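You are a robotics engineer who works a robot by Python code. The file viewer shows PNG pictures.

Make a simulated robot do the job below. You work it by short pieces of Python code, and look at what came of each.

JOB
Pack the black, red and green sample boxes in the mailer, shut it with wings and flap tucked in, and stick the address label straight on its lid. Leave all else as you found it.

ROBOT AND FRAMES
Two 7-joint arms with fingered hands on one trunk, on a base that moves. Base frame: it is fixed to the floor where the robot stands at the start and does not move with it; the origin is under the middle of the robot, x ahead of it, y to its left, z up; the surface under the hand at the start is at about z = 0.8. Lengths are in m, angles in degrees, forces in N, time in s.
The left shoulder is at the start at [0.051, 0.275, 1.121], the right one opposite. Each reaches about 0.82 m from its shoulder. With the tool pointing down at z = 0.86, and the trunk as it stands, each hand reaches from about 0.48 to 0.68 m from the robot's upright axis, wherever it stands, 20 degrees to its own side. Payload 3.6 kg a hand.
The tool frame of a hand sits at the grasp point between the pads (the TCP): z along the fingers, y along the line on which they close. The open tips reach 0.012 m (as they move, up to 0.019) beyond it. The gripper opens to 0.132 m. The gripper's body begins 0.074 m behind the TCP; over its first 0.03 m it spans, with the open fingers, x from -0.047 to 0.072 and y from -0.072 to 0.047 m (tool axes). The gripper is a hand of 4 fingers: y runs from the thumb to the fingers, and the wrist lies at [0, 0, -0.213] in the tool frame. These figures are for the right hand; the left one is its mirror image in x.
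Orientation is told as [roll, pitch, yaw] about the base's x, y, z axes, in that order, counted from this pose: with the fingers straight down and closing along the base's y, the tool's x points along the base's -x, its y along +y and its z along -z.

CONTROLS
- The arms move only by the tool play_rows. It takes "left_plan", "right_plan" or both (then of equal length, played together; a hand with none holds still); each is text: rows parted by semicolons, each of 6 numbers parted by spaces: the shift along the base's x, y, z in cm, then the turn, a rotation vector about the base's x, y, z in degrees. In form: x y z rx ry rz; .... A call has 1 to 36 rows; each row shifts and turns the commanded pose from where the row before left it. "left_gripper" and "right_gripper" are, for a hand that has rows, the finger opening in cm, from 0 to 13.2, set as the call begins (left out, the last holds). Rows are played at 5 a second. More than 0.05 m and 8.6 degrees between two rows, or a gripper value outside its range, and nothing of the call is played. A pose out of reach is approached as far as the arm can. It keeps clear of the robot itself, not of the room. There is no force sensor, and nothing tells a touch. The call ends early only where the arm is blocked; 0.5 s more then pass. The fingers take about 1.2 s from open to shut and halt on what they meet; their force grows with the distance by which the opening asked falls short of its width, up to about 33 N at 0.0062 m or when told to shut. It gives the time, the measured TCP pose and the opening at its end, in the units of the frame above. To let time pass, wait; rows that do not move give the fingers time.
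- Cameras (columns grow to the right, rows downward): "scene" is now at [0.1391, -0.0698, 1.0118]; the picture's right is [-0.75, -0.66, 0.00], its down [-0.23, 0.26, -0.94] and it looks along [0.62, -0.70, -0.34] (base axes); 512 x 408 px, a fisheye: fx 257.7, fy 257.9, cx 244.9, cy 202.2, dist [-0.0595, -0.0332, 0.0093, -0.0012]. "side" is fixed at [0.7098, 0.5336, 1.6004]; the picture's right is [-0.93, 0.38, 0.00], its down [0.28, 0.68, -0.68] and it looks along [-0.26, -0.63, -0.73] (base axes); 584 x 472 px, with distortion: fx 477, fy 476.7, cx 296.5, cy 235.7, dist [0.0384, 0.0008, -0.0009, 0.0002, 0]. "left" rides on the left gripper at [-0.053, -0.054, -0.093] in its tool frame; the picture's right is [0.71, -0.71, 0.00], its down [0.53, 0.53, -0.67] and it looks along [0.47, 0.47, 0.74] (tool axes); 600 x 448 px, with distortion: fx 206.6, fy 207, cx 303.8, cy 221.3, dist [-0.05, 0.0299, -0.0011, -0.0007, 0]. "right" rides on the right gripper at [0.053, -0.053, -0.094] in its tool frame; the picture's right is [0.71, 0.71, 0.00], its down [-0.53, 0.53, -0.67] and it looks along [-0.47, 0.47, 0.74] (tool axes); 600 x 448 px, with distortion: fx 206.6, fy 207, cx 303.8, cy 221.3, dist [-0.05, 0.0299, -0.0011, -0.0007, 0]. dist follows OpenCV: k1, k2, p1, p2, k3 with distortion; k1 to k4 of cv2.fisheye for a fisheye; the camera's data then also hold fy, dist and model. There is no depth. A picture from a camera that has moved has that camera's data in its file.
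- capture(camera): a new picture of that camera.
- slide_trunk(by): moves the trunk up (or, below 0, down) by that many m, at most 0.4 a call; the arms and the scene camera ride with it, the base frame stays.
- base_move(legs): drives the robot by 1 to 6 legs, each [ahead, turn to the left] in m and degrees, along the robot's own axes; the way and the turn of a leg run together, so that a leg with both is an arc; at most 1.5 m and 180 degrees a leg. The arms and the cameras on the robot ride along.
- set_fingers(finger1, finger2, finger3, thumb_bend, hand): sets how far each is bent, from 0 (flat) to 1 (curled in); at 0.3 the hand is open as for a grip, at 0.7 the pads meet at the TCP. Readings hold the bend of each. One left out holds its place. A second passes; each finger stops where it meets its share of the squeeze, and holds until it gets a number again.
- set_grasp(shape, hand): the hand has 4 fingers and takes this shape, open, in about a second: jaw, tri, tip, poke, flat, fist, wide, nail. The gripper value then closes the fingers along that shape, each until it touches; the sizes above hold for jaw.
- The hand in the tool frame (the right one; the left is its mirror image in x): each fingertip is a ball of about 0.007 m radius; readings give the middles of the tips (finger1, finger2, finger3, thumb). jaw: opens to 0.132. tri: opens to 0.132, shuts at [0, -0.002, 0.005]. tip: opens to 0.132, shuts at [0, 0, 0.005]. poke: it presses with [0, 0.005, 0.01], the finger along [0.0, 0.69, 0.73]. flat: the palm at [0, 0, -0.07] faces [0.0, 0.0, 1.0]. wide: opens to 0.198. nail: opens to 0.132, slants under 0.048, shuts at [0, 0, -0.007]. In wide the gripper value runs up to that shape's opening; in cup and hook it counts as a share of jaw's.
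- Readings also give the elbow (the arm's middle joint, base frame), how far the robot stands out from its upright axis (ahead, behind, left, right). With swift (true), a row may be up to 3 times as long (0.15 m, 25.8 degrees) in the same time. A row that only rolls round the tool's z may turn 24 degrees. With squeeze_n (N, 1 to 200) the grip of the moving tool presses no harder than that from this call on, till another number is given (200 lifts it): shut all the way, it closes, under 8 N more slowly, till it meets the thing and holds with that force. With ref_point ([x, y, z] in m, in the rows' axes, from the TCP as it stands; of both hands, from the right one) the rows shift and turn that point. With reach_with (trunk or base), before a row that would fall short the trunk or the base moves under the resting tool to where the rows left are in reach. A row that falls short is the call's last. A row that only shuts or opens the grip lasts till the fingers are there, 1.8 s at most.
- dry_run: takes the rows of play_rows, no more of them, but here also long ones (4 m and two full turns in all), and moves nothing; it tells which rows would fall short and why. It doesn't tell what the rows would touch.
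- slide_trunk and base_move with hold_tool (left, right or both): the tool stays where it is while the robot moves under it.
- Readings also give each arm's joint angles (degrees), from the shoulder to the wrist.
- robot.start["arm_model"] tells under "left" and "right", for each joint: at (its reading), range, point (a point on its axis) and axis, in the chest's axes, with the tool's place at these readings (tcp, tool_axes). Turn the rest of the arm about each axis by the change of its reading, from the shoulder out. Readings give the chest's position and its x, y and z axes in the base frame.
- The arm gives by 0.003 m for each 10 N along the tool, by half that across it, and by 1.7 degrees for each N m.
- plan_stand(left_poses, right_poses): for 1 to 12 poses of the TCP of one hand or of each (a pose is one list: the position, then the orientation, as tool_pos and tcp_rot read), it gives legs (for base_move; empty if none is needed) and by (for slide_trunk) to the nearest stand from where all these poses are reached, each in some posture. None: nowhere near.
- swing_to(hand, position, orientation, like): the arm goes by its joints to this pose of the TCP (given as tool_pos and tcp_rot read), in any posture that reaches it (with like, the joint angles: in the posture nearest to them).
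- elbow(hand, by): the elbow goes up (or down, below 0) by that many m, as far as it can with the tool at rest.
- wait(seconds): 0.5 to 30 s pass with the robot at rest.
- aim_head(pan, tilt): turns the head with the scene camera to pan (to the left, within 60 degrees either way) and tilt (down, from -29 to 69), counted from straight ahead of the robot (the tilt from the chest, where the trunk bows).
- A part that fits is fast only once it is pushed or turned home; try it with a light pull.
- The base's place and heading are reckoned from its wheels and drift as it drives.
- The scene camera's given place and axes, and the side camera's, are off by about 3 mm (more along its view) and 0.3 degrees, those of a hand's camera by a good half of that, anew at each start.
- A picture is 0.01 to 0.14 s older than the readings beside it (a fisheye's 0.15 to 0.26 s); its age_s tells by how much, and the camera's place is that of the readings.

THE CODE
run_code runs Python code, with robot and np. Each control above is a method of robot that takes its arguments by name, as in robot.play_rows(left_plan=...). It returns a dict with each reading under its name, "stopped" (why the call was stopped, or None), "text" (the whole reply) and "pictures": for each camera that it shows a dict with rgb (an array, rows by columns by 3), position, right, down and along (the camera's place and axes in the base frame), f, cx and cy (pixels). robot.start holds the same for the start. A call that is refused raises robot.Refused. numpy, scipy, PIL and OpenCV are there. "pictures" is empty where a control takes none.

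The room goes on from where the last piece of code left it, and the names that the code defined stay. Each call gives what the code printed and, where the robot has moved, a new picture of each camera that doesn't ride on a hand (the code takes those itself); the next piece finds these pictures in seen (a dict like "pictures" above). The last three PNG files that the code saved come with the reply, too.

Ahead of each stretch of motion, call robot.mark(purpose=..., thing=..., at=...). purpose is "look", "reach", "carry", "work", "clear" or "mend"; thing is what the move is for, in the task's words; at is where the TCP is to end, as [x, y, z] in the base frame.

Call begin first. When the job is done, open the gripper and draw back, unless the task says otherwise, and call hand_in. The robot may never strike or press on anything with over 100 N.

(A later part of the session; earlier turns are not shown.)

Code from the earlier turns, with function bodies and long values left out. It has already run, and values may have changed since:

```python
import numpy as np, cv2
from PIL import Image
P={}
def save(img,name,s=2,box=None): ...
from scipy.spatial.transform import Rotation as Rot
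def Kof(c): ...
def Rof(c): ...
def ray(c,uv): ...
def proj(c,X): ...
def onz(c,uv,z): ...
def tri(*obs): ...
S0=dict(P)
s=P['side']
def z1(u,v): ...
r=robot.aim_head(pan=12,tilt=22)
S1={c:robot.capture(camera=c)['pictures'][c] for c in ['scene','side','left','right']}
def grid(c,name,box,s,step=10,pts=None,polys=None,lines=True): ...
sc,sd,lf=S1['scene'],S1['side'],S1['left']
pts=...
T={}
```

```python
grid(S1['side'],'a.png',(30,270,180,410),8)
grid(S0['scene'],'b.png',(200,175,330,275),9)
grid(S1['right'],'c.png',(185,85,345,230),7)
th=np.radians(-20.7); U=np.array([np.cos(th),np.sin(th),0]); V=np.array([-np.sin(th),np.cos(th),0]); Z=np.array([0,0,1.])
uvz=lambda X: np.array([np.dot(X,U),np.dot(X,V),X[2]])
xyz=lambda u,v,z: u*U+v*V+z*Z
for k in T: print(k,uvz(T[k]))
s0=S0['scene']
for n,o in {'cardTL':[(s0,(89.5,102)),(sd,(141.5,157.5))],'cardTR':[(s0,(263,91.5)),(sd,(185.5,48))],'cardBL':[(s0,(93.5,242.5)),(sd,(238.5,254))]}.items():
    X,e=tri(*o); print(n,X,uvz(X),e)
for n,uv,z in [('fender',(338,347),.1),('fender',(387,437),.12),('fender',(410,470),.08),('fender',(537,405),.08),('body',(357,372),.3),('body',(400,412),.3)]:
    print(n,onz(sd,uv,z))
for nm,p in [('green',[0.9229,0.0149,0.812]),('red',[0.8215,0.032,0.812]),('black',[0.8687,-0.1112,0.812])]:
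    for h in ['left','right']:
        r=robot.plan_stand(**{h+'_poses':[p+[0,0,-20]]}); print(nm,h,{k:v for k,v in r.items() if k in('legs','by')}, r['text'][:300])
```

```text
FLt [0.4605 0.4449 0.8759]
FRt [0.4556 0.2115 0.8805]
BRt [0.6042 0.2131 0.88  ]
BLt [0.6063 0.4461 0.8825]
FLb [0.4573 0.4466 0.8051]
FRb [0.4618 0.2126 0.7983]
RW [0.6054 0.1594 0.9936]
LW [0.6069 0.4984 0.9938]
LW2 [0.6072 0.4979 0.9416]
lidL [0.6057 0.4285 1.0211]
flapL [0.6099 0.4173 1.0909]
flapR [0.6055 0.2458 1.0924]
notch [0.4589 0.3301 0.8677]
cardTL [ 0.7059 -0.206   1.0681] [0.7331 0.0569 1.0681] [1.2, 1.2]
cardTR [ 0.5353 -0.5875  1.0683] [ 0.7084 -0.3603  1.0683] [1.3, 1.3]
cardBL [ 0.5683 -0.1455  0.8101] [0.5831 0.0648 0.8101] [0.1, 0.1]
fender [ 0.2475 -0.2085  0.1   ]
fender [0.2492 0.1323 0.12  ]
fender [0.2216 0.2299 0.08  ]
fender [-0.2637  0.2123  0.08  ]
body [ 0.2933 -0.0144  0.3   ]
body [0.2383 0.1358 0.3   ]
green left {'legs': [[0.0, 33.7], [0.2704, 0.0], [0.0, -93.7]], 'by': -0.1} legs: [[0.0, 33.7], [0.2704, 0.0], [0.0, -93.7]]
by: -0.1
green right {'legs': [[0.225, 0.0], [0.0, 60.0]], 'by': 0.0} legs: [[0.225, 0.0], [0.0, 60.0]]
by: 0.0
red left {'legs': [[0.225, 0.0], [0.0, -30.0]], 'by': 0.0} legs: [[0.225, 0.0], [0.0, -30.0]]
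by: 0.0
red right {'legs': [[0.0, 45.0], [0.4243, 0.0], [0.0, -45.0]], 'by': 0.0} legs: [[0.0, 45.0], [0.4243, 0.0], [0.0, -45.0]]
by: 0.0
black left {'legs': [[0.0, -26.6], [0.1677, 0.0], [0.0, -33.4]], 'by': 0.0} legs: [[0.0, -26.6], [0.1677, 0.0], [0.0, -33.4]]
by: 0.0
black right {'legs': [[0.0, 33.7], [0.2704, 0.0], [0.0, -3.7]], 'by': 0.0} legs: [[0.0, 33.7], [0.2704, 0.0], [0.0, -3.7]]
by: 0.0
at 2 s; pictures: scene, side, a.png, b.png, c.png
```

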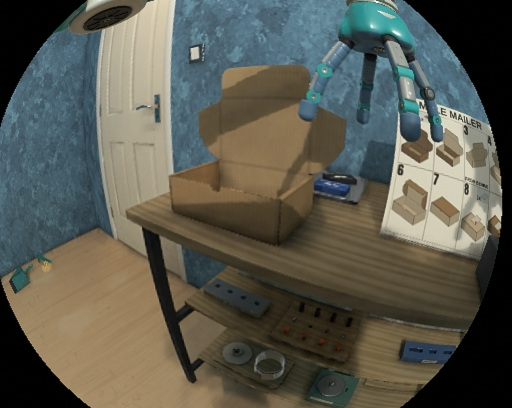

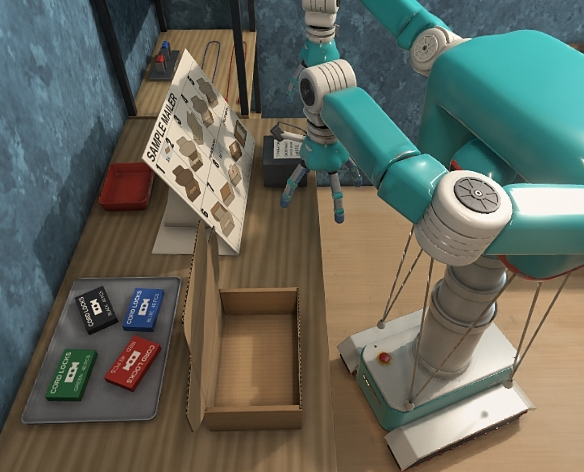

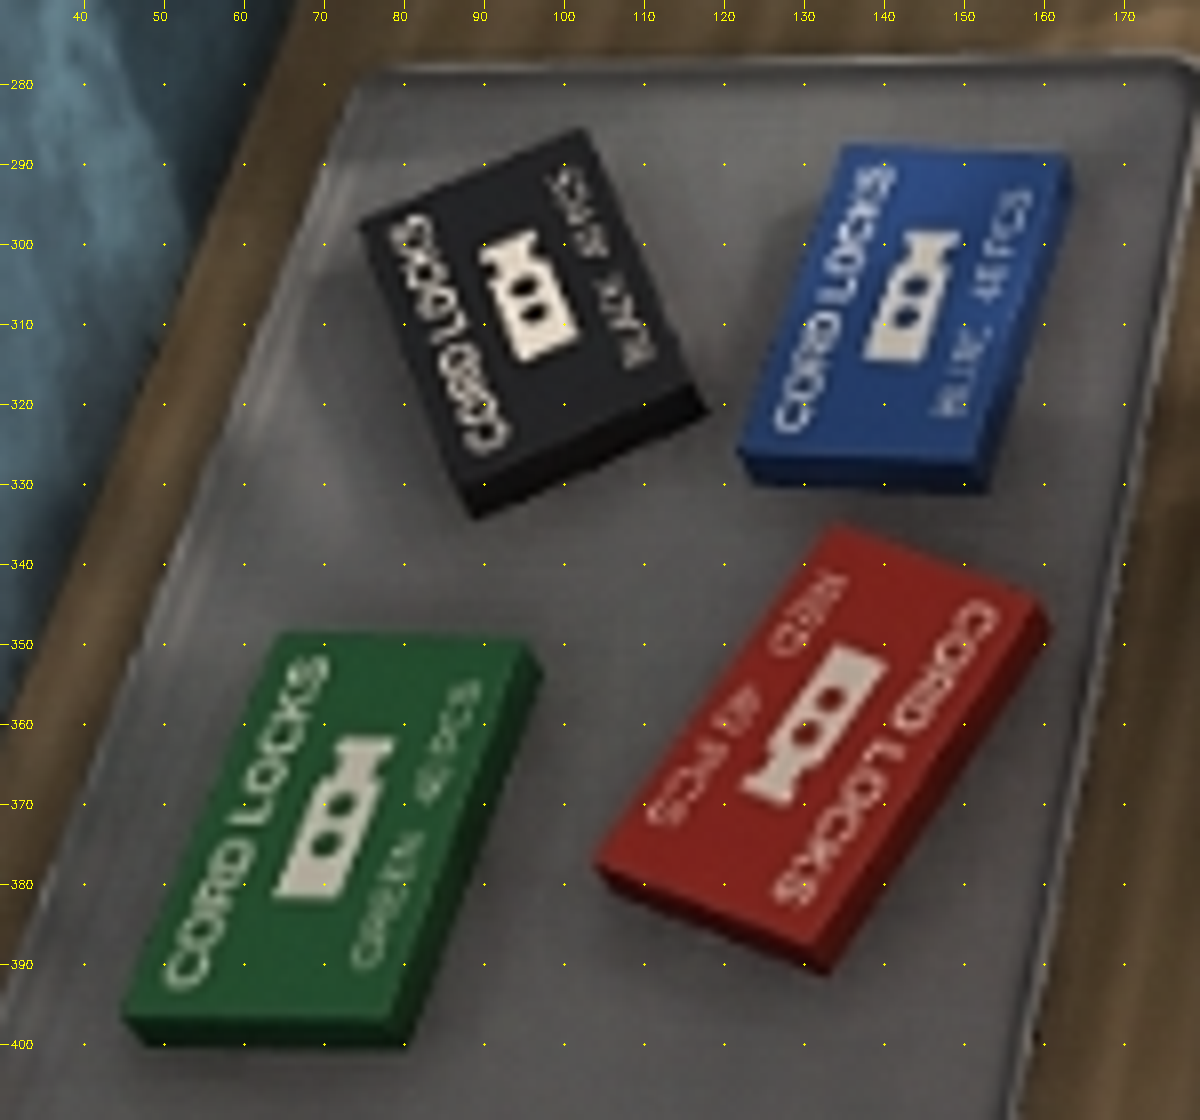

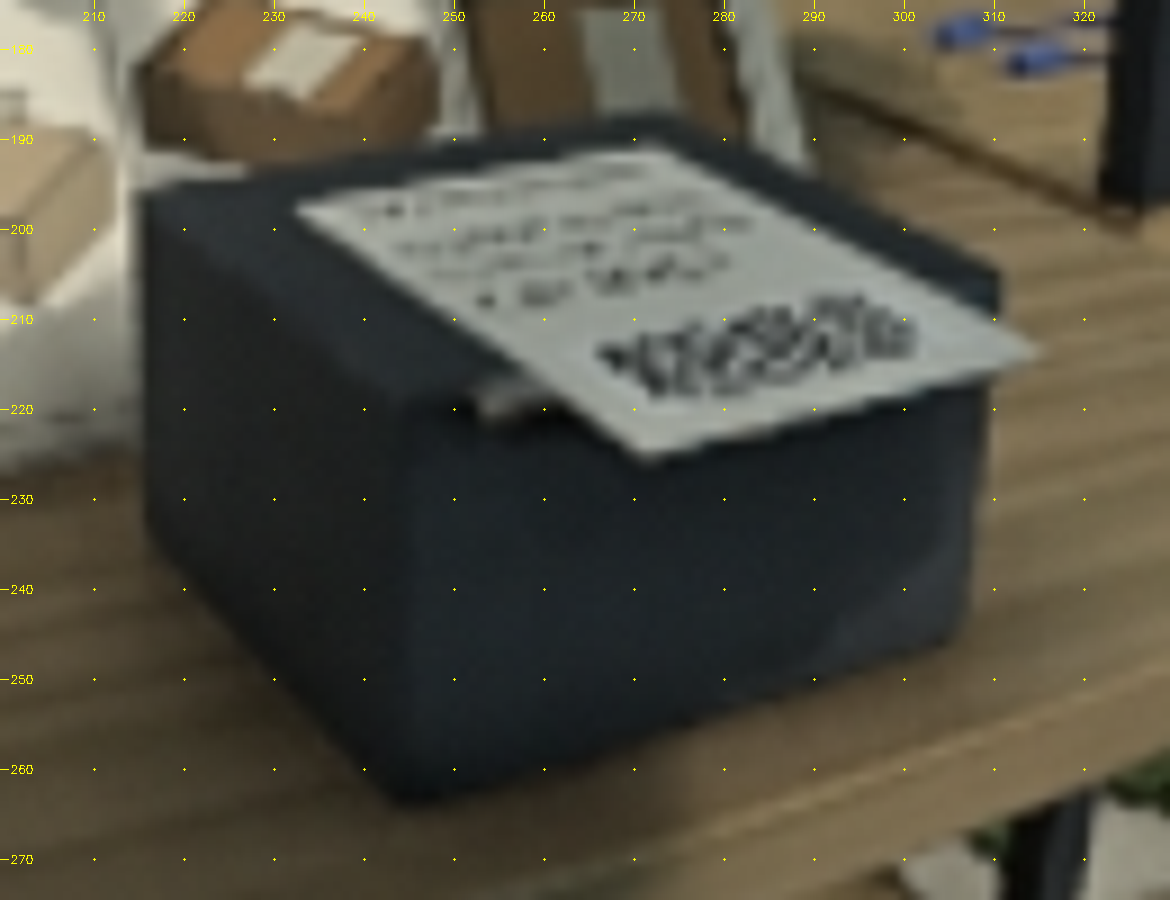

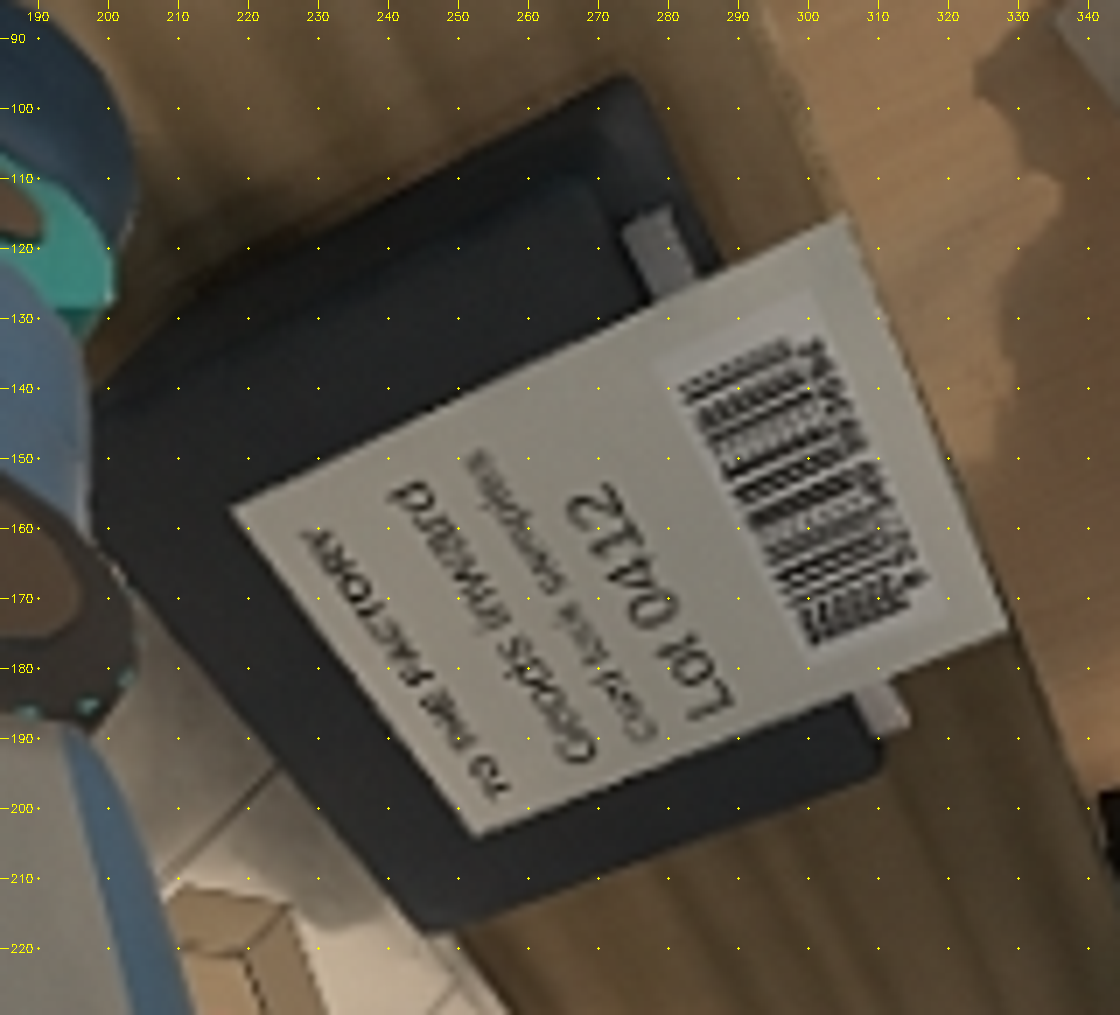

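```python
rt=S1['right']
LAB={}
for n,o in {'L_backleft':[(s0,(232.2,197.6)),(rt,(252.7,204.3)),(sd,(273.5,158))],'L_backright':[(s0,(272.5,191)),(rt,(217.5,157.3))],
 'L_frontright':[(s0,(315.5,213.5)),(rt,(305.3,114.8))],'L_frontleft':[(s0,(271.5,226)),(rt,(329,174.3))],
 'D_FL':[(s0,(244,219)),(rt,(311.5,194.5))],'D_BL':[(s0,(215,196)),(rt,(246,218.5)),(sd,(263,163))],'D_FR':[(s0,(311,205)),(rt,(269,108.5))],'D_FRb':[(s0,(306,246)),(rt,(275,94.5))],
 'bar':[(s0,(253,218)),(rt,(315,188))]}.items():
    X,e=tri(*o); LAB[n]=X; print(n,X,uvz(X),e)
BOX={'green':[(64,348.5),(95,349.5),(78.5,396.7),(44.7,396.2)],'red':[(133.5,334.3),(159,344),(131,387.5),(103.7,377.7)],'black':[(74.5,297.5),(102,285.3),(116.5,317.5),(87,330.5)],'blue':[(135,287.3),(162.5,288.7),(151,326.7),(121.5,326)]}
BX={}
for k,c in BOX.items():
    q=np.array([uvz(onz(sd,p,.822)) for p in c]); BX[k]=q
    e=[q[(i+1)%4]-q[i] for i in range(4)]
    print(k,q.mean(0),[round(np.linalg.norm(x),4) for x in e],[round(np.degrees(np.arctan2(x[1],x[0])),1) for x in e])
# height of green: bottom corner (81,400.3) under top corner (78.5,396.7)
for z in [.802,.805,.808,.81]: print(z,uvz(onz(sd,(80.7,400.4),z)),BX['green'][2], uvz(onz(sd,(47.7,400),z)),BX['green'][3])
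print(tri((sc,(349.5,187)),(sd,(162.5,288.7))), tri((sc,(342,190.5)),(sd,(162.5,288.7))),proj(sc,[xyz(*p) for p in BX['blue']]))
for uv in [(127,214),(140,220),(200,251),(300,288),(450,310),(172,193)]: print(uvz(onz(sc,uv,.8)))
```

```text
L_backleft [ 0.4096 -0.3512  0.8765] [ 0.5073 -0.1838  0.8765] [4.0, 3.1, 2.2]
L_backright [ 0.3842 -0.4241  0.8745] [ 0.5093 -0.2609  0.8745] [3.0, 3.0]
L_frontright [ 0.2774 -0.3826  0.8743] [ 0.3947 -0.2599  0.8743] [3.6, 3.6]
L_frontleft [ 0.3047 -0.311   0.8726] [ 0.395  -0.1832  0.8726] [2.5, 2.5]
D_FL [ 0.3431 -0.3034  0.8726] [ 0.4282 -0.1625  0.8726] [3.6, 3.6]
D_BL [ 0.4398 -0.3421  0.8755] [ 0.5323 -0.1646  0.8755] [4.5, 3.3, 2.8]
D_FR [ 0.3003 -0.4132  0.8726] [ 0.427  -0.2803  0.8726] [3.9, 3.9]
D_FRb [ 0.3016 -0.414   0.7987] [ 0.4285 -0.2806  0.7987] [3.8, 3.8]
bar [ 0.3318 -0.3089  0.8754] [ 0.4195 -0.1717  0.8754] [4.0, 4.0]
green [0.8582 0.339  0.822 ] [np.float64(0.0562), np.float64(0.0884), np.float64(0.0564), np.float64(0.0893)] [np.float64(175.9), np.float64(87.4), np.float64(-3.2), np.float64(-92.7)]
red [0.7568 0.3201 0.822 ] [np.float64(0.0552), np.float64(0.089), np.float64(0.0544), np.float64(0.0912)] [np.float64(156.5), np.float64(68.1), np.float64(-21.2), np.float64(-111.4)]
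black [0.8523 0.2039 0.822 ] [np.float64(0.0543), np.float64(0.0911), np.float64(0.055), np.float64(0.0888)] [np.float64(-148.2), np.float64(120.8), np.float64(29.4), np.float64(-59.6)]
blue [0.7605 0.2054 0.822 ] [np.float64(0.056), np.float64(0.0889), np.float64(0.0556), np.float64(0.0907)] [np.float64(174.7), np.float64(85.6), np.float64(-3.5), np.float64(-94.2)]
0.802 [0.8356 0.3823 0.802 ] [0.832  0.3849 0.822 ] [0.8916 0.3794 0.802 ] [0.8883 0.3818 0.822 ]
0.805 [0.8342 0.3837 0.805 ] [0.832  0.3849 0.822 ] [0.89   0.3808 0.805 ] [0.8883 0.3818 0.822 ]
0.808 [0.8329 0.3851 0.808 ] [0.832  0.3849 0.822 ] [0.8885 0.3822 0.808 ] [0.8883 0.3818 0.822 ]
0.81 [0.832 0.386 0.81 ] [0.832  0.3849 0.822 ] [0.8874 0.3831 0.81  ] [0.8883 0.3818 0.822 ]
(array([ 0.7398, -0.1052,  0.8286]), [4.3, 4.3]) (array([ 0.7393, -0.0953,  0.825 ]), [5.7, 5.7]) [[353.4179 184.9977]
 [347.6585 190.6425]
 [314.0173 182.9946]
 [321.4968 177.9907]]
[0.3946 0.5293 0.8   ]
[0.395  0.4791 0.8   ]
[0.3842 0.3076 0.8   ]
[0.3848 0.1477 0.8   ]
[ 0.4122 -0.0752  0.8   ]
[0.5382 0.5394 0.8   ]
at 2 s; pictures: none, as the robot has not moved
```

```python
for tgt in [(0.60,-0.275,0.812),(0.64,-0.275,0.812),(0.68,-0.275,0.812),(0.75,-0.275,0.812),(0.85,-0.275,0.812),(0.1,-0.85,0.812),(0.3,-0.8,0.812),(0.38,-0.15,0.86)]:
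    d=(np.array(tgt)-np.array(r0['right_tool_pos'] if 'r0' in globals() else [0.2836,-0.3734,1.015]))*100
    r=robot.dry_run(right_plan='%.1f %.1f %.1f 0 0 0'%tuple(d)); print(tgt,r['text'])
grid(S1['scene'],'a.png',(110,190,500,408),3.5,step=20)
grid(S0['scene'],'b.png',(0,200,420,408),3.2,step=20)
grid(S1['side'],'c.png',(300,250,584,472),4.5,step=20)
```

```text
(0.6, -0.275, 0.812) every row is in reach
right fingertips at the last pose, as now bent (base frame): [[0.528, -0.275, 0.809], [0.6, -0.203, 0.809], [0.672, -0.275, 0.809], [0.6, -0.348, 0.809]]
(0.64, -0.275, 0.812) every row is in reach
right fingertips at the last pose, as now bent (base frame): [[0.568, -0.275, 0.809], [0.64, -0.203, 0.809], [0.712, -0.275, 0.809], [0.64, -0.348, 0.809]]
(0.68, -0.275, 0.812) right hand would fall short: row 1 (row 1: the arm is stretched; short by 0.035 m and 0.0 degrees; the last pose is in reach with the trunk moved by -0.2 m; with reach_with the robot looks for a place from which the rows are in reach)
right fingertips at the last pose, as now bent (base frame): [[0.608, -0.275, 0.809], [0.68, -0.203, 0.809], [0.752, -0.275, 0.809], [0.68, -0.348, 0.809]]
(0.75, -0.275, 0.812) right hand would fall short: row 1 (row 1: the arm is stretched; short by 0.109 m and 0.0 degrees; no clear posture reaches the last pose from here; it does with the base 0.2 m ahead and 0.0 to the left; with reach_with the robot looks for a place from which the rows are in reach)
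right fingertips at the last pose, as now bent (base frame): [[0.678, -0.275, 0.809], [0.75, -0.203, 0.809], [0.822, -0.275, 0.809], [0.75, -0.348, 0.809]]
(0.85, -0.275, 0.812) right hand would fall short: row 1 (row 1: the arm is stretched; short by 0.212 m and 0.0 degrees; no clear posture reaches the last pose from here; it does with the base 0.3 m ahead and 0.0 to the left; with reach_with the robot looks for a place from which the rows are in reach)
right fingertips at the last pose, as now bent (base frame): [[0.778, -0.275, 0.809], [0.85, -0.203, 0.809], [0.922, -0.275, 0.809], [0.85, -0.348, 0.809]]
(0.1, -0.85, 0.812) every row is in reach
right fingertips at the last pose, as now bent (base frame): [[0.028, -0.85, 0.809], [0.1, -0.778, 0.809], [0.172, -0.85, 0.809], [0.1, -0.923, 0.809]]
(0.3, -0.8, 0.812) every row is in reach
right fingertips at the last pose, as now bent (base frame): [[0.228, -0.8, 0.809], [0.3, -0.728, 0.809], [0.372, -0.8, 0.809], [0.3, -0.873, 0.809]]
(0.38, -0.15, 0.86) right hand would fall short: row 1 (row 1: the arm would meet the other arm; short by 0.008 m and 0.0 degrees; the last pose is in reach with the trunk moved by -0.05 m; with reach_with the robot looks for a place from which the rows are in reach)
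right fingertips at the last pose, as now bent (base frame): [[0.308, -0.15, 0.857], [0.38, -0.078, 0.857], [0.452, -0.15, 0.857], [0.38, -0.223, 0.857]]
at 2 s; pictures: scene, side, a.png, b.png, c.png
```

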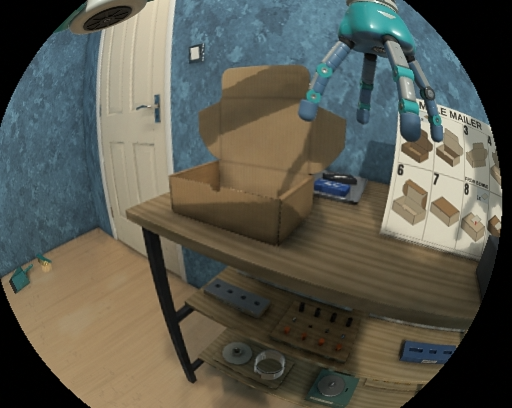

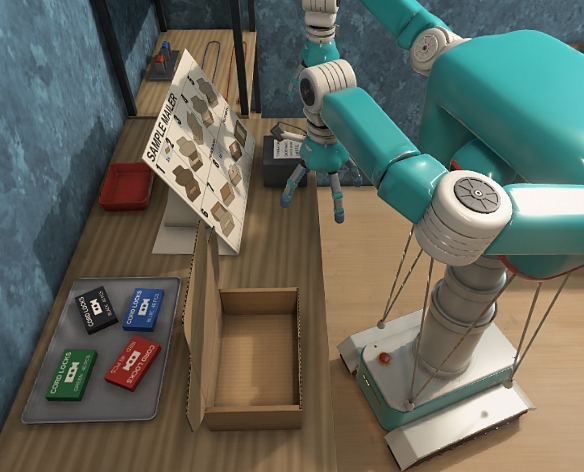

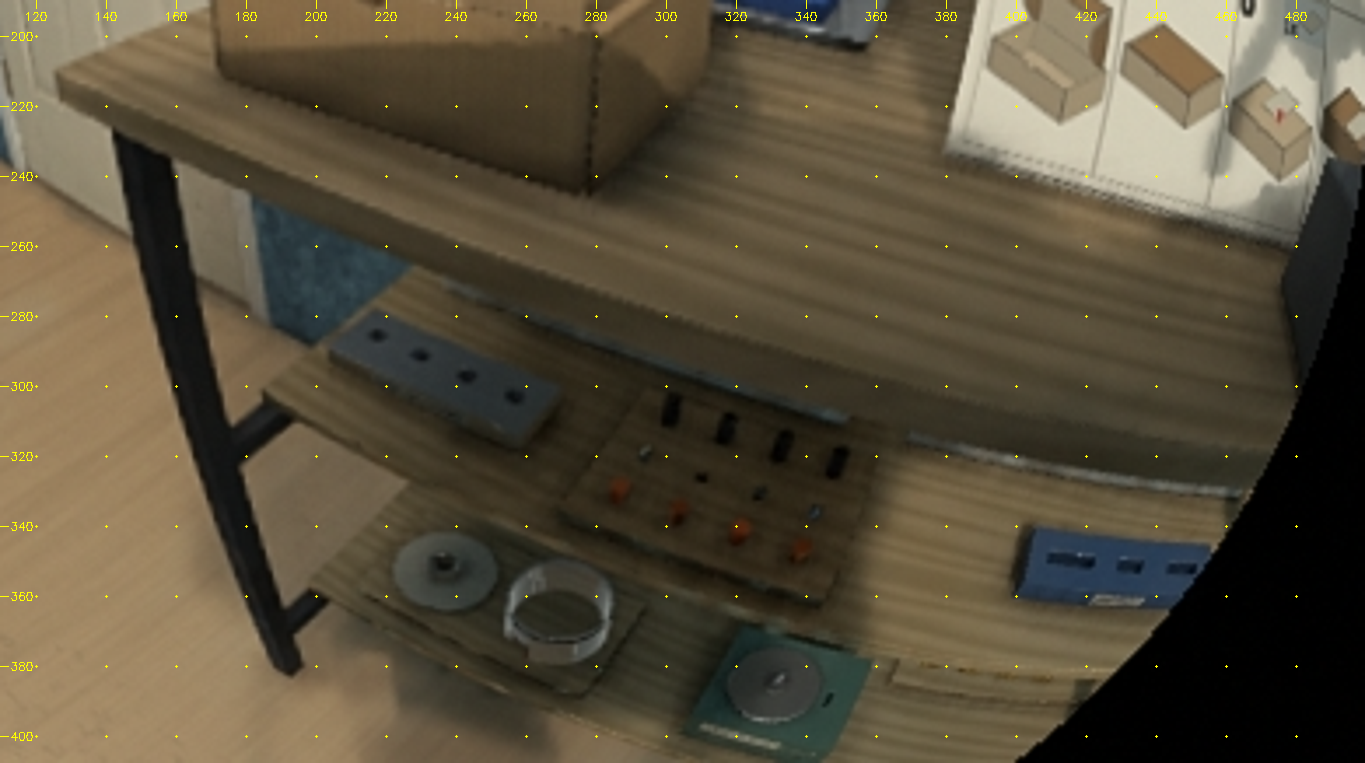

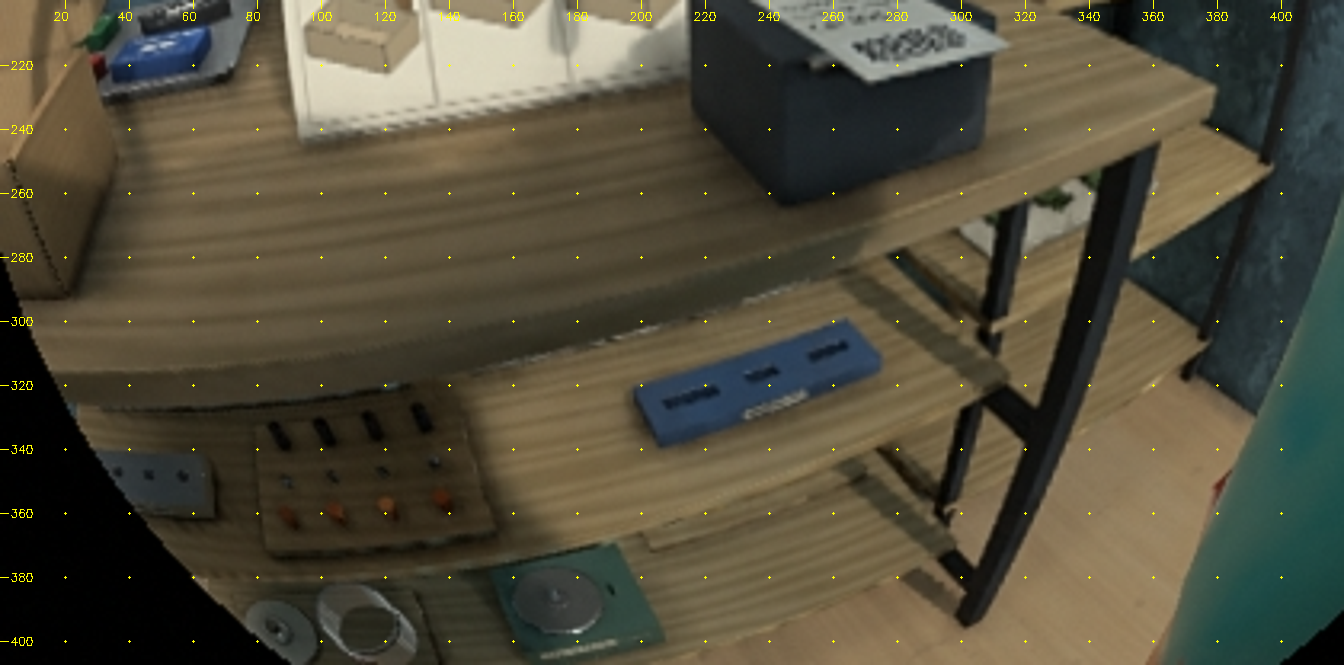

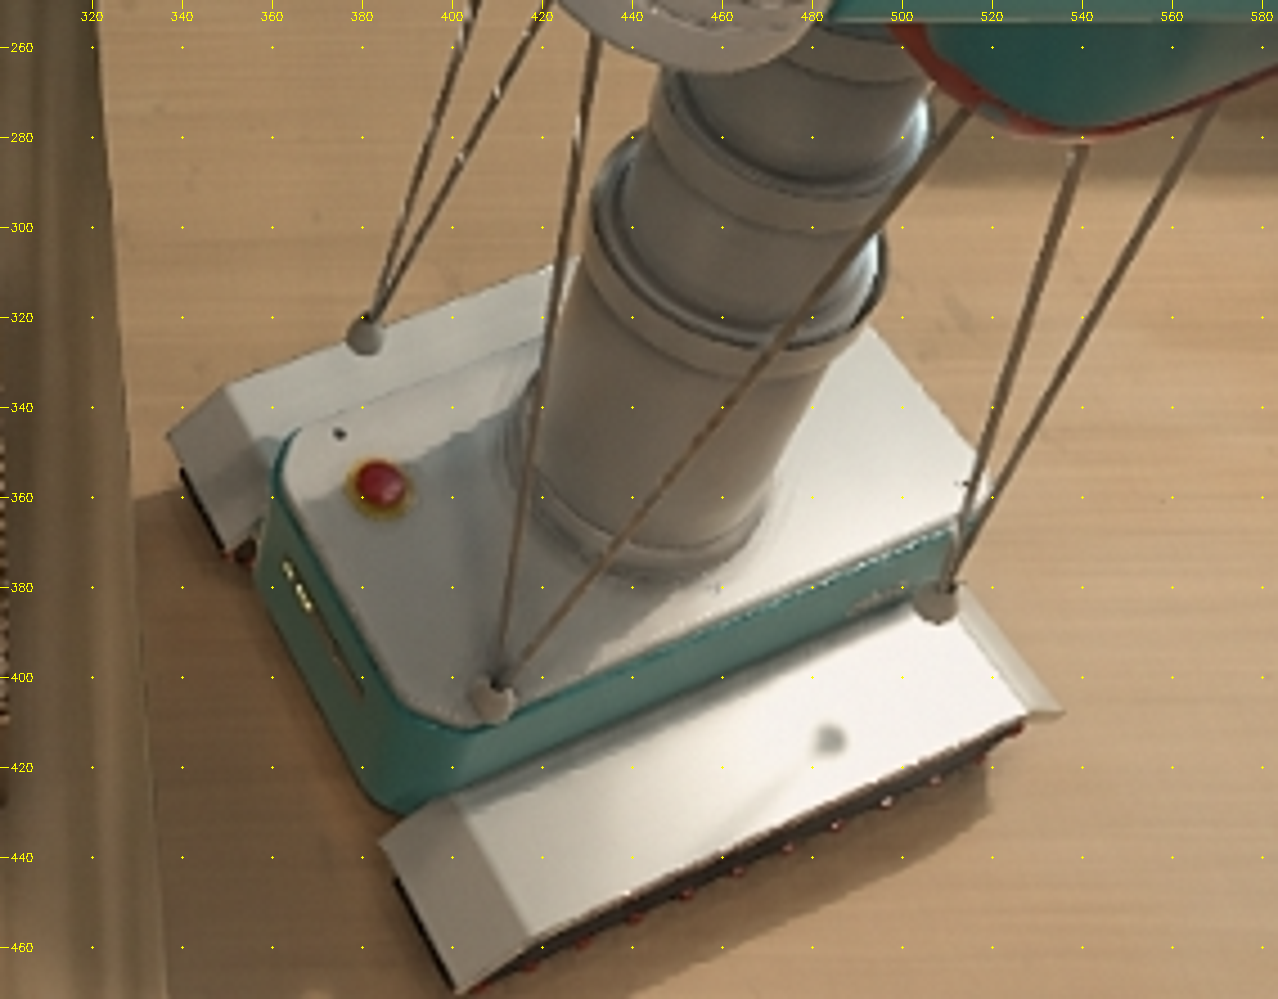

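```python
def onv(c,uv,v):
    d=ray(c,uv); o=np.array(c['position']); return o+d*(v-o@V)/(d@V)
def onu(c,uv,u):
    d=ray(c,uv); o=np.array(c['position']); return o+d*(u-o@U)/(d@U)
print('foot L',uvz(onz(sc,(192,383),0)),uvz(onz(sc,(188,380),0)),'foot R',uvz(onz(s0,(303,396),0)))
print('leg top',uvz(onu(sc,(150,232),.42)))
for uv in [(198,358),(184,302)]:
    for v in (.47,.49,.51): print(uv,uvz(onv(sc,uv,v)))
for uv in [(314,318),(299,367)]:
    for v in (-.4,-.43,-.46): print(uv,uvz(onv(s0,uv,v)))
print('table right corner',uvz(onz(s0,(379,228),.8)), uvz(onz(sd,(135,117),.8)),uvz(onz(sd,(300,119),.8)))
print('table back',uvz(onz(sd,(0,432),.8)),uvz(onz(sd,(90,210),.8)))
for z in (.12,.15,.18,.21):
    print(z,[onz(sd,uv,z)[:2].round(3) for uv in [(336.5,346),(383.7,437.5),(401,470),(536,407.5)]])
print('estop',tri((sd,(383.5,357)),(lf,(343.5,122.5))))
print('fender FL', tri((sd,(401,470)),(lf,(288,143))), 'fender FR',tri((sd,(336.5,346)),(lf,(375,86))),tri((sd,(336.5,346)),(rt,(335,85))))

AM=robot.start['arm_model']
def fk(hand,q,chest=None):
    m=AM[hand]; R=np.eye(3); t=np.zeros(3); pts=[]; ax=[]
    for i in range(7):
        p=np.array(m['point'][i]); a=np.array(m['axis'][i]); a=a/np.linalg.norm(a)
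        pw=R@p+t; aw=R@a; pts.append(pw); ax.append(aw)
        Ri=Rot.from_rotvec(aw*np.radians(q[i]-m['at'][i])).as_matrix()
        R=Ri@R; t=Ri@(t-pw)+pw
    tcp=R@np.array(m['tcp'])+t; Rt=R@np.array(m['tool_axes']).T
    pts=np.array(pts); ax=np.array(ax)
    if chest is not None:
        cp,cR=chest; tcp=cR@tcp+cp; Rt=cR@Rt; pts=pts@cR.T+cp; ax=ax@cR.T
    return tcp,Rt,pts,ax
def chest_of(r): return np.array(r['chest position']),np.array(r['chest axes']).T
print(fk('right',AM['right']['at'],chest_of(robot.start))[:3])
```

```text
foot L [0.4327 0.5221 0.    ] [0.4344 0.5459 0.    ] foot R [ 0.4344 -0.4352  0.    ]
leg top [0.42   0.488  0.7596]
(198, 358) [0.4648 0.47   0.2423]
(198, 358) [0.4808 0.49   0.2032]
(198, 358) [0.4968 0.51   0.1642]
(184, 302) [0.4649 0.47   0.5329]
(184, 302) [0.481  0.49   0.5086]
(184, 302) [0.497  0.51   0.4844]
(314, 318) [ 0.4832 -0.4     0.5089]
(314, 318) [ 0.5089 -0.43    0.4696]
(314, 318) [ 0.5345 -0.46    0.4303]
(299, 367) [ 0.4846 -0.4     0.2401]
(299, 367) [ 0.5103 -0.43    0.1798]
(299, 367) [ 0.5361 -0.46    0.1195]
table right corner [ 0.4001 -0.4599  0.8   ] [ 0.9192 -0.4896  0.8   ] [ 0.4311 -0.4683  0.8   ]
table back [0.9511 0.4297 0.8   ] [ 0.9471 -0.0938  0.8   ]
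0.12 [array([ 0.257, -0.204]), array([0.259, 0.13 ]), array([0.258, 0.228]), array([-0.23 ,  0.226])]
0.15 [array([ 0.266, -0.189]), array([0.268, 0.138]), array([0.268, 0.234]), array([-0.211,  0.232])]
0.18 [array([ 0.275, -0.174]), array([0.277, 0.146]), array([0.277, 0.241]), array([-0.191,  0.238])]
0.21 [array([ 0.284, -0.159]), array([0.287, 0.154]), array([0.286, 0.247]), array([-0.172,  0.245])]
estop (array([ 0.1766, -0.0535,  0.2399]), [2.8, 2.8])
fender FL (array([0.2417, 0.2177, 0.0681]), [0.9, 0.9]) fender FR (array([ 0.2022, -0.2225,  0.0987]), [46.0, 46.0]) (array([ 0.2422, -0.2272,  0.0733]), [0.3, 0.3])
(array([ 0.2835, -0.3738,  1.0177]), array([[-1.    , -0.0001, -0.0001],
       [-0.0001,  1.    , -0.0001],
       [ 0.0001, -0.0001, -1.    ]]), array([[ 0.0305, -0.2151,  1.0985],
       [ 0.0419, -0.2821,  1.1012],
       [ 0.0483, -0.3734,  1.1209],
       [ 0.0896, -0.5821,  1.1783],
       [ 0.1651, -0.5273,  1.2035],
       [ 0.2836, -0.3737,  1.2307],
       [ 0.2836, -0.3738,  1.1756]]))
at 2 s; pictures: none, as the robot has not moved
```

```python
from scipy.optimize import least_squares
M=np.array([U,V,Z])   # base->table frame
R0=np.diag([-1.,1,-1])
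def Rz(a): return Rot.from_euler('z',a,degrees=True).as_matrix()
def chest_at(u,v,psi,dz=0,pitch=2.87):
    # table-frame chest pose
    R=Rz(psi)@Rot.from_euler('y',pitch,degrees=True).as_matrix()
    return np.array([u,v,1.098+dz])+Rz(psi)@np.array([0.0113,0,0]),R
def swivel(pts):
    S,E,W=pts[1],pts[3],pts[5]; a=(W-S)/np.linalg.norm(W-S); up=Z-a*a[2]; up/=np.linalg.norm(up); side=np.cross(a,up)
    e=E-S; return np.degrees(np.arctan2(e@up,abs(e@side) if False else e@side))
def ik(hand,p,R,chest,sw=None,q0=None):
    m=AM[hand]; lo,hi=np.array(m['range']).T; sg=1 if hand=='right' else -1
    q0=np.array(m['at']) if q0 is None else np.array(q0,float)
    def f(q):
        t,Rt,pts,_=fk(hand,q,chest)
        r=[*(t-p)*100,*Rot.from_matrix(Rt@R.T).as_rotvec()*20]
        if sw is not None:
            s=swivel(pts); s=s if sg>0 else 180-s
            r.append(((s-sw+180)%360-180)*0.01)
        return np.r_[r,(q-q0)*1e-4]
    s=least_squares(f,np.clip(q0,lo+1,hi-1),bounds=(lo,hi),max_nfev=60)
    t,Rt,pts,_=fk(hand,s.x,chest); sv=swivel(pts); sv=sv if sg>0 else (180-sv+180)%360-180
    return s.x,np.linalg.norm(t-p)+0.2*np.linalg.norm(Rot.from_matrix(Rt@R.T).as_rotvec()),pts,sv
g=np.mgrid[0:1:15j,0:1:15j].reshape(2,-1).T
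OB=np.vstack([np.c_[np.full(len(g),.606),.225+g[:,0]*.21,.88+g[:,1]*.212],np.c_[np.full(len(g),.606),.16+g[:,0]*.34,.9+g[:,1]*.095],
  np.c_[.58+g[:,1]*.15,-.36+g[:,0]*.425,.8+g[:,1]*.27]])
def segd(P,a,b):
    d=b-a; t=np.clip((P-a)@d/(d@d),0,1); return np.linalg.norm(P-a-np.outer(t,d),axis=1).min()
def armclear(pts,ob=OB): return min(segd(ob,pts[1],pts[3])-.055,segd(ob,pts[3],pts[5])-.05,np.linalg.norm(ob-pts[3],axis=1).min()-.07)
for h in ('left','right'):
    _,_,pts,_=fk(h,AM[h]['at'],chest_of(robot.start)); print(h,swivel(pts))
poses={'black':([.852,.204,.82],30),'red':([.757,.32,.82],-22),'green':([.858,.339,.82],-3),'place':([.525,.33,.82],0),'over':([.6,.27,1.13],0)}
for st in [(0.12,0.15,70,0.1),(0.12,0.2,55,0.1),(0.12,0.25,60,0.15)]:
    ch=chest_at(*st); print('stand',st,'shoulder',fk('right',AM['right']['at'],ch)[2][1])
    for k,(p,yaw) in poses.items():
        out=[]
        for sw in (10,40,70):
            q,e,pts,sv=ik('right',np.array(p),Rz(yaw+90)@R0,ch,sw,q0=[80,60,-30,90,-70,80,60])
            out.append('sw%3d e%.3f c%.3f'%(sv,e,armclear(pts)))
        print(' ',k,out,q.round())
```

```text
left -178.97907017049334
right 0.29542171537475215
stand (0.12, 0.15, 70, 0.1) shoulder [0.3989 0.0931 1.2013]
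  black ['sw 10 e0.000 c-0.015', 'sw 39 e0.000 c0.038', 'sw 68 e0.000 c0.080'] [  86.   89. -147.   79.  -40.   32.   10.]
  red ['sw 10 e0.000 c0.007', 'sw 39 e0.000 c0.084', 'sw 62 e0.000 c0.082'] [  95.   78. -147.   92.  -60.   29.   98.]
  green ['sw 10 e0.000 c0.016', 'sw 39 e0.000 c0.082', 'sw 69 e0.000 c0.087'] [  83.   70. -143.   61.  -29.   42.   46.]
  place ['sw  9 e0.000 c-0.044', 'sw 39 e0.000 c-0.021', 'sw 59 e0.000 c-0.001'] [ 102.   57. -147.  127. -123.   29.  169.]
  over ['sw 10 e0.000 c0.197', 'sw 39 e0.000 c0.201', 'sw 49 e0.000 c0.201'] [ 18. 147. -18. 130. -40.  62.  85.]
stand (0.12, 0.2, 55, 0.1) shoulder [0.3746 0.0729 1.2013]
  black ['sw 10 e0.000 c-0.018', 'sw 39 e0.000 c0.033', 'sw 69 e0.000 c0.073'] [  89.   71. -147.   70.  -33.   36.    5.]
  red ['sw  9 e0.000 c0.017', 'sw 39 e0.000 c0.073', 'sw 66 e0.000 c0.071'] [  97.   59. -147.   84.  -47.   31.   87.]
  green ['sw  9 e0.000 c0.040', 'sw 39 e0.000 c0.056', 'sw 69 e0.000 c0.056'] [  84.   52. -142.   46.  -25.   49.   42.]
  place ['sw  9 e0.000 c-0.046', 'sw 39 e0.000 c-0.015', 'sw 64 e0.000 c0.009'] [ 107.   41. -147.  121. -115.   23.  161.]
  over ['sw  9 e0.000 c0.199', 'sw 26 e0.000 c0.201', 'sw 26 e0.000 c0.201'] [ 158.   91. -147.  126.  -61.   75.   98.]
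stand (0.12, 0.25, 60, 0.15) shoulder [0.3847 0.1455 1.2513]
  black ['sw 10 e0.000 c0.001', 'sw 39 e0.000 c0.048', 'sw 69 e0.000 c0.089'] [  72.   81. -135.   72.  -37.   31.    0.]
  red ['sw 10 e0.000 c0.038', 'sw 39 e0.000 c0.080', 'sw 69 e0.000 c0.082'] [  88.   69. -147.   89.  -58.   21.   91.]
  green ['sw 10 e0.000 c0.056', 'sw 39 e0.000 c0.085', 'sw 69 e0.000 c0.101'] [  76.   63. -138.   57.  -30.   39.   40.]
  place ['sw  9 e0.000 c-0.045', 'sw 39 e0.000 c-0.022', 'sw 57 e0.000 c-0.009'] [  89.   55. -142.  126. -140.   35.  172.]
  over ['sw 10 e0.000 c0.201', 'sw 39 e0.000 c0.201', 'sw 52 e0.000 c0.201'] [ 15. 147. -22. 138. -46.  52.  78.]
at 2 s; pictures: none, as the robot has not moved
```

```python
for st in [(0.10,0.32,60,0.15),(0.10,0.32,75,0.15),(0.10,0.32,75,0.22),(0.10,0.32,85,0.2),(0.10,0.32,68,0.2)]:
    ch=chest_at(*st); print('stand',st,'shoulder',fk('right',AM['right']['at'],ch)[2][1])
    for k,(p,yaw) in poses.items():
        out=[]
        for sw in (0,20,40):
            q,e,pts,sv=ik('right',np.array(p),Rz(yaw+90)@R0,ch,sw,q0=[60,60,-60,90,-70,70,60])
            out.append('sw%3d e%.3f c%.3f'%(sv,e,armclear(pts)))
        print(' ',k,out,q.round())
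```

```text
stand (0.1, 0.32, 60, 0.15) shoulder [0.3647 0.2155 1.2513]
  black ['sw  0 e0.000 c0.015', 'sw 20 e0.000 c0.030', 'sw 40 e0.000 c0.055'] [ 17.  87. -59.  66. -70.  48.   5.]
  red ['sw  0 e0.000 c0.036', 'sw 20 e0.000 c0.050', 'sw 39 e0.000 c0.067'] [ 43.  89. -85.  92. -88.  42.  94.]
  green ['sw  0 e0.000 c0.018', 'sw 20 e0.000 c0.043', 'sw 39 e0.000 c0.069'] [ 50.  77. -89.  58. -66.  50.  47.]
  place ['sw  0 e0.000 c-0.007', 'sw 19 e0.000 c-0.027', 'sw 39 e0.000 c-0.020'] [  57.   81. -110.  133. -139.   50.  143.]
  over ['sw  0 e0.000 c0.196', 'sw 20 e0.000 c0.201', 'sw 39 e0.000 c0.201'] [ 42. 146. -52. 141. -56.  60.  71.]
stand (0.1, 0.32, 75, 0.15) shoulder [0.3828 0.2876 1.2513]
  black ['sw  0 e0.000 c0.028', 'sw 20 e0.000 c0.041', 'sw 40 e0.000 c0.064'] [-41.  81.  -4.  69. -72.  47.   1.]
  red ['sw  0 e0.000 c0.025', 'sw 20 e0.000 c0.045', 'sw 40 e0.000 c0.067'] [-36.  89. -11.  97. -93.  42.  93.]
  green ['sw  0 e0.000 c0.017', 'sw 20 e0.000 c0.050', 'sw 40 e0.000 c0.080'] [ -6.  88. -37.  69. -71.  48.  48.]
  place ['sw  0 e0.000 c0.012', 'sw 20 e0.000 c-0.019', 'sw 40 e0.000 c-0.023'] [ -20.   88.  -42.  138. -146.   54.  137.]
  over ['sw  5 e0.082 c0.195', 'sw  5 e0.082 c0.195', 'sw  5 e0.082 c0.195'] [ 95. 147. -90. 143. -71. 100.  89.]
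stand (0.1, 0.32, 75, 0.22) shoulder [0.3828 0.2876 1.3213]
  black ['sw  0 e0.000 c0.052', 'sw 20 e0.000 c0.062', 'sw 40 e0.000 c0.077'] [-24.  75. -22.  56. -71.  44.  -6.]
  red ['sw  0 e0.000 c0.019', 'sw 20 e0.000 c0.047', 'sw 40 e0.000 c0.070'] [-18.  82. -32.  87. -96.  38.  92.]
  green ['sw  0 e0.000 c0.021', 'sw 20 e0.000 c0.055', 'sw 40 e0.000 c0.087'] [  5.  78. -50.  55. -70.  45.  42.]
  place ['sw  0 e0.000 c0.016', 'sw 20 e0.000 c-0.010', 'sw 39 e0.000 c-0.017'] [ -10.   79.  -55.  126. -152.   51.  137.]
  over ['sw 42 e0.058 c0.181', 'sw 42 e0.058 c0.181', 'sw 43 e0.058 c0.181'] [ 53. 147. -90. 144. -77.  56.  78.]
stand (0.1, 0.32, 85, 0.2) shoulder [0.3841 0.3372 1.3013]
  black ['sw  0 e0.000 c0.040', 'sw 20 e0.000 c0.065', 'sw 40 e0.000 c0.082'] [-46.  67.   0.  57. -70.  45. -10.]
  red ['sw  0 e0.000 c0.006', 'sw 20 e0.000 c0.038', 'sw 40 e0.000 c0.065'] [-50.  74.  -2.  90. -97.  39.  87.]
  green ['sw  0 e0.000 c0.009', 'sw 20 e0.000 c0.050', 'sw 40 e0.000 c0.087'] [-29.  77. -17.  61. -72.  45.  41.]
  place ['sw  0 e0.000 c0.031', 'sw 20 e0.000 c0.010', 'sw 39 e0.000 c-0.008'] [ -48.   66.  -19.  130. -153.   53.  124.]
  over ['sw145 e0.074 c0.179', 'sw145 e0.074 c0.179', 'sw145 e0.074 c0.179'] [-56. 147. -90. 144.  77.  68. -99.]
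stand (0.1, 0.32, 68, 0.2) shoulder [0.3767 0.2534 1.3013]
  black ['sw  0 e0.000 c0.037', 'sw 20 e0.000 c0.049', 'sw 40 e0.000 c0.069'] [ -8.  81. -37.  60. -71.  45.  -0.]
  red ['sw  0 e0.000 c0.027', 'sw 20 e0.000 c0.050', 'sw 40 e0.000 c0.070'] [  7.  86. -54.  88. -93.  39.  94.]
  green ['sw  0 e0.000 c0.020', 'sw 20 e0.000 c0.052', 'sw 39 e0.000 c0.081'] [ 26.  78. -69.  56. -69.  46.  44.]
  place ['sw  0 e0.000 c0.003', 'sw 20 e0.000 c-0.019', 'sw 39 e0.000 c-0.020'] [  21.   82.  -83.  128. -148.   50.  141.]
  over ['sw 23 e0.019 c0.200', 'sw 24 e0.019 c0.200', 'sw 24 e0.019 c0.200'] [ 73. 147. -89. 144. -75.  70.  77.]
at 2 s; pictures: none, as the robot has not moved
```

```python
def elbow_pt(S,W,sw,sg=1,l1=.313,l2=.292):
    d=np.linalg.norm(W-S); a=(W-S)/d
    if d>l1+l2: return None
    up=Z-a*a[2]; up/=np.linalg.norm(up); side=np.cross(a,up)*sg
    x=(l1*l1-l2*l2+d*d)/(2*d); h=np.sqrt(max(l1*l1-x*x,0))
    return S+a*x+h*(np.cos(np.radians(sw))*side+np.sin(np.radians(sw))*up)
pathp=[[.852,.204,.82],[.757,.32,.82],[.858,.339,.82],[.78,.25,.92],[.70,.17,1.02],[.6,.135,1.02],[.52,.16,1.0],[.51,.25,.93],[.52,.32,.905],[.52,.32,.82]]
res=[]
for su in (.36,.38,.40,.42):
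  for sv_ in (.2,.25,.28,.31,.34,.37):
    for sz in (1.25,1.3,1.35,1.40):
        S=np.array([su,sv_,sz]); ds=[];cs=[]
        for p in pathp:
            W=np.array(p)+[0,0,.213]; d=np.linalg.norm(W-S); ds.append(d)
            for sw in (0,10):
                E=elbow_pt(S,W,sw)
                if E is None: cs.append(-1); continue
                pts=np.array([S,S,S,E,E,W]); cs.append(armclear(pts))
        res.append((min(.59-max(ds),min(ds)-.24,min(cs)),su,sv_,sz,max(ds),min(ds),min(cs)))
for r in sorted(res,reverse=True)[:14]: print(np.round(r,3))
for q4 in (2,20,120,130,144):
    q=list(AM['right']['at']); q[3]=q4; p=fk('right',q)[2]; print(q4,np.linalg.norm(p[5]-p[1]))
```

```text
[0.013 0.42  0.31  1.4   0.577 0.26  0.025]
[0.007 0.42  0.34  1.4   0.583 0.278 0.017]
[0.007 0.38  0.31  1.35  0.578 0.247 0.007]
[0.004 0.4   0.34  1.35  0.569 0.251 0.004]
[0.004 0.42  0.28  1.4   0.574 0.244 0.006]
[0.003 0.42  0.34  1.35  0.553 0.243 0.01 ]
[0.    0.4   0.28  1.4   0.59  0.253 0.016]
[-0.001  0.42   0.37   1.4    0.591  0.298  0.011]
[-0.001  0.42   0.37   1.35   0.561  0.256 -0.001]
[-0.001  0.38   0.34   1.35   0.585  0.26  -0.001]
[-0.002  0.4    0.31   1.4    0.592  0.268  0.019]
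[-0.003  0.36   0.28   1.35   0.593  0.242  0.009]
[-0.004  0.4    0.25   1.4    0.594  0.24   0.001]
[-0.004  0.4    0.31   1.35   0.562  0.236  0.014]
2 0.601025811841277
20 0.6011197054937135
120 0.35114688403247835
130 0.3072131858073323
144 0.24195680446777015
at 2 s; pictures: none, as the robot has not moved
```

```python
for sg,name,pl in ((1,'right',.31),(-1,'left',.35)):
  pathp=[[.852,.204,.82],[.757,.32,.82],[.858,.339,.82],[.52,pl,.905],[.52,pl,.82]]
  res=[]
  for su in (.34,.36,.38,.40,.42,.44):
    for sv_ in np.arange(.16,.5,.03):
      for sz in (1.25,1.28,1.31,1.34,1.37,1.40):
        S=np.array([su,sv_,sz]); ds=[];cs=[]
        for p in pathp:
            W=np.array(p)+[0,0,.213]; d=np.linalg.norm(W-S); ds.append(d)
            for sw in (0,10):
                E=elbow_pt(S,W,sw,sg)
                if E is None: cs.append(-1); continue
                cs.append(armclear(np.array([S,S,S,E,E,W])))
        res.append((min(.595-max(ds),min(ds)-.25,min(cs)),su,sv_,sz,max(ds),min(ds),min(cs)))
  print(name)
  for r in sorted(res,reverse=True)[:10]: print(np.round(r,3))
r=robot.wait if False else None
ch=chest_of(robot.start); pl=fk('left',AM['left']['at'],ch)[2]; pr=fk('right',AM['right']['at'],ch)[2]
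grid(S0['side'],'a.png',(260,0,584,290),4,step=20,pts=np.vstack([pl,pr]),polys=[pl[[1,3,5]],pr[[1,3,5]]])
print(np.linalg.norm(pl-sd['position'],axis=1))
```

```text
right
[0.03  0.44  0.31  1.4   0.562 0.293 0.03 ]
[0.021 0.42  0.31  1.37  0.558 0.271 0.022]
[0.021 0.44  0.34  1.4   0.568 0.295 0.021]
[0.02  0.4   0.28  1.37  0.572 0.281 0.02 ]
[0.018 0.42  0.31  1.4   0.577 0.299 0.025]
[0.016 0.44  0.34  1.37  0.549 0.266 0.017]
[0.016 0.4   0.31  1.37  0.574 0.279 0.016]
[0.014 0.44  0.31  1.37  0.543 0.264 0.028]
[0.014 0.38  0.28  1.34  0.571 0.264 0.016]
[0.014 0.42  0.28  1.4   0.574 0.301 0.014]
left
[0.027 0.44  0.34  1.4   0.568 0.293 0.031]
[0.023 0.44  0.31  1.4   0.562 0.296 0.023]
[0.021 0.42  0.34  1.37  0.565 0.271 0.021]
[0.02  0.42  0.37  1.37  0.572 0.272 0.02 ]
[0.018 0.42  0.31  1.4   0.577 0.302 0.019]
[0.017 0.44  0.31  1.37  0.543 0.267 0.017]
[0.016 0.44  0.28  1.4   0.559 0.301 0.016]
[0.015 0.4   0.34  1.37  0.58  0.279 0.015]
[0.015 0.44  0.34  1.37  0.549 0.265 0.028]
[0.014 0.44  0.37  1.4   0.576 0.294 0.014]
[0.9031 0.8548 0.7811 0.6436 0.6605 0.7697 0.7982]
at 2 s; pictures: a.png
```

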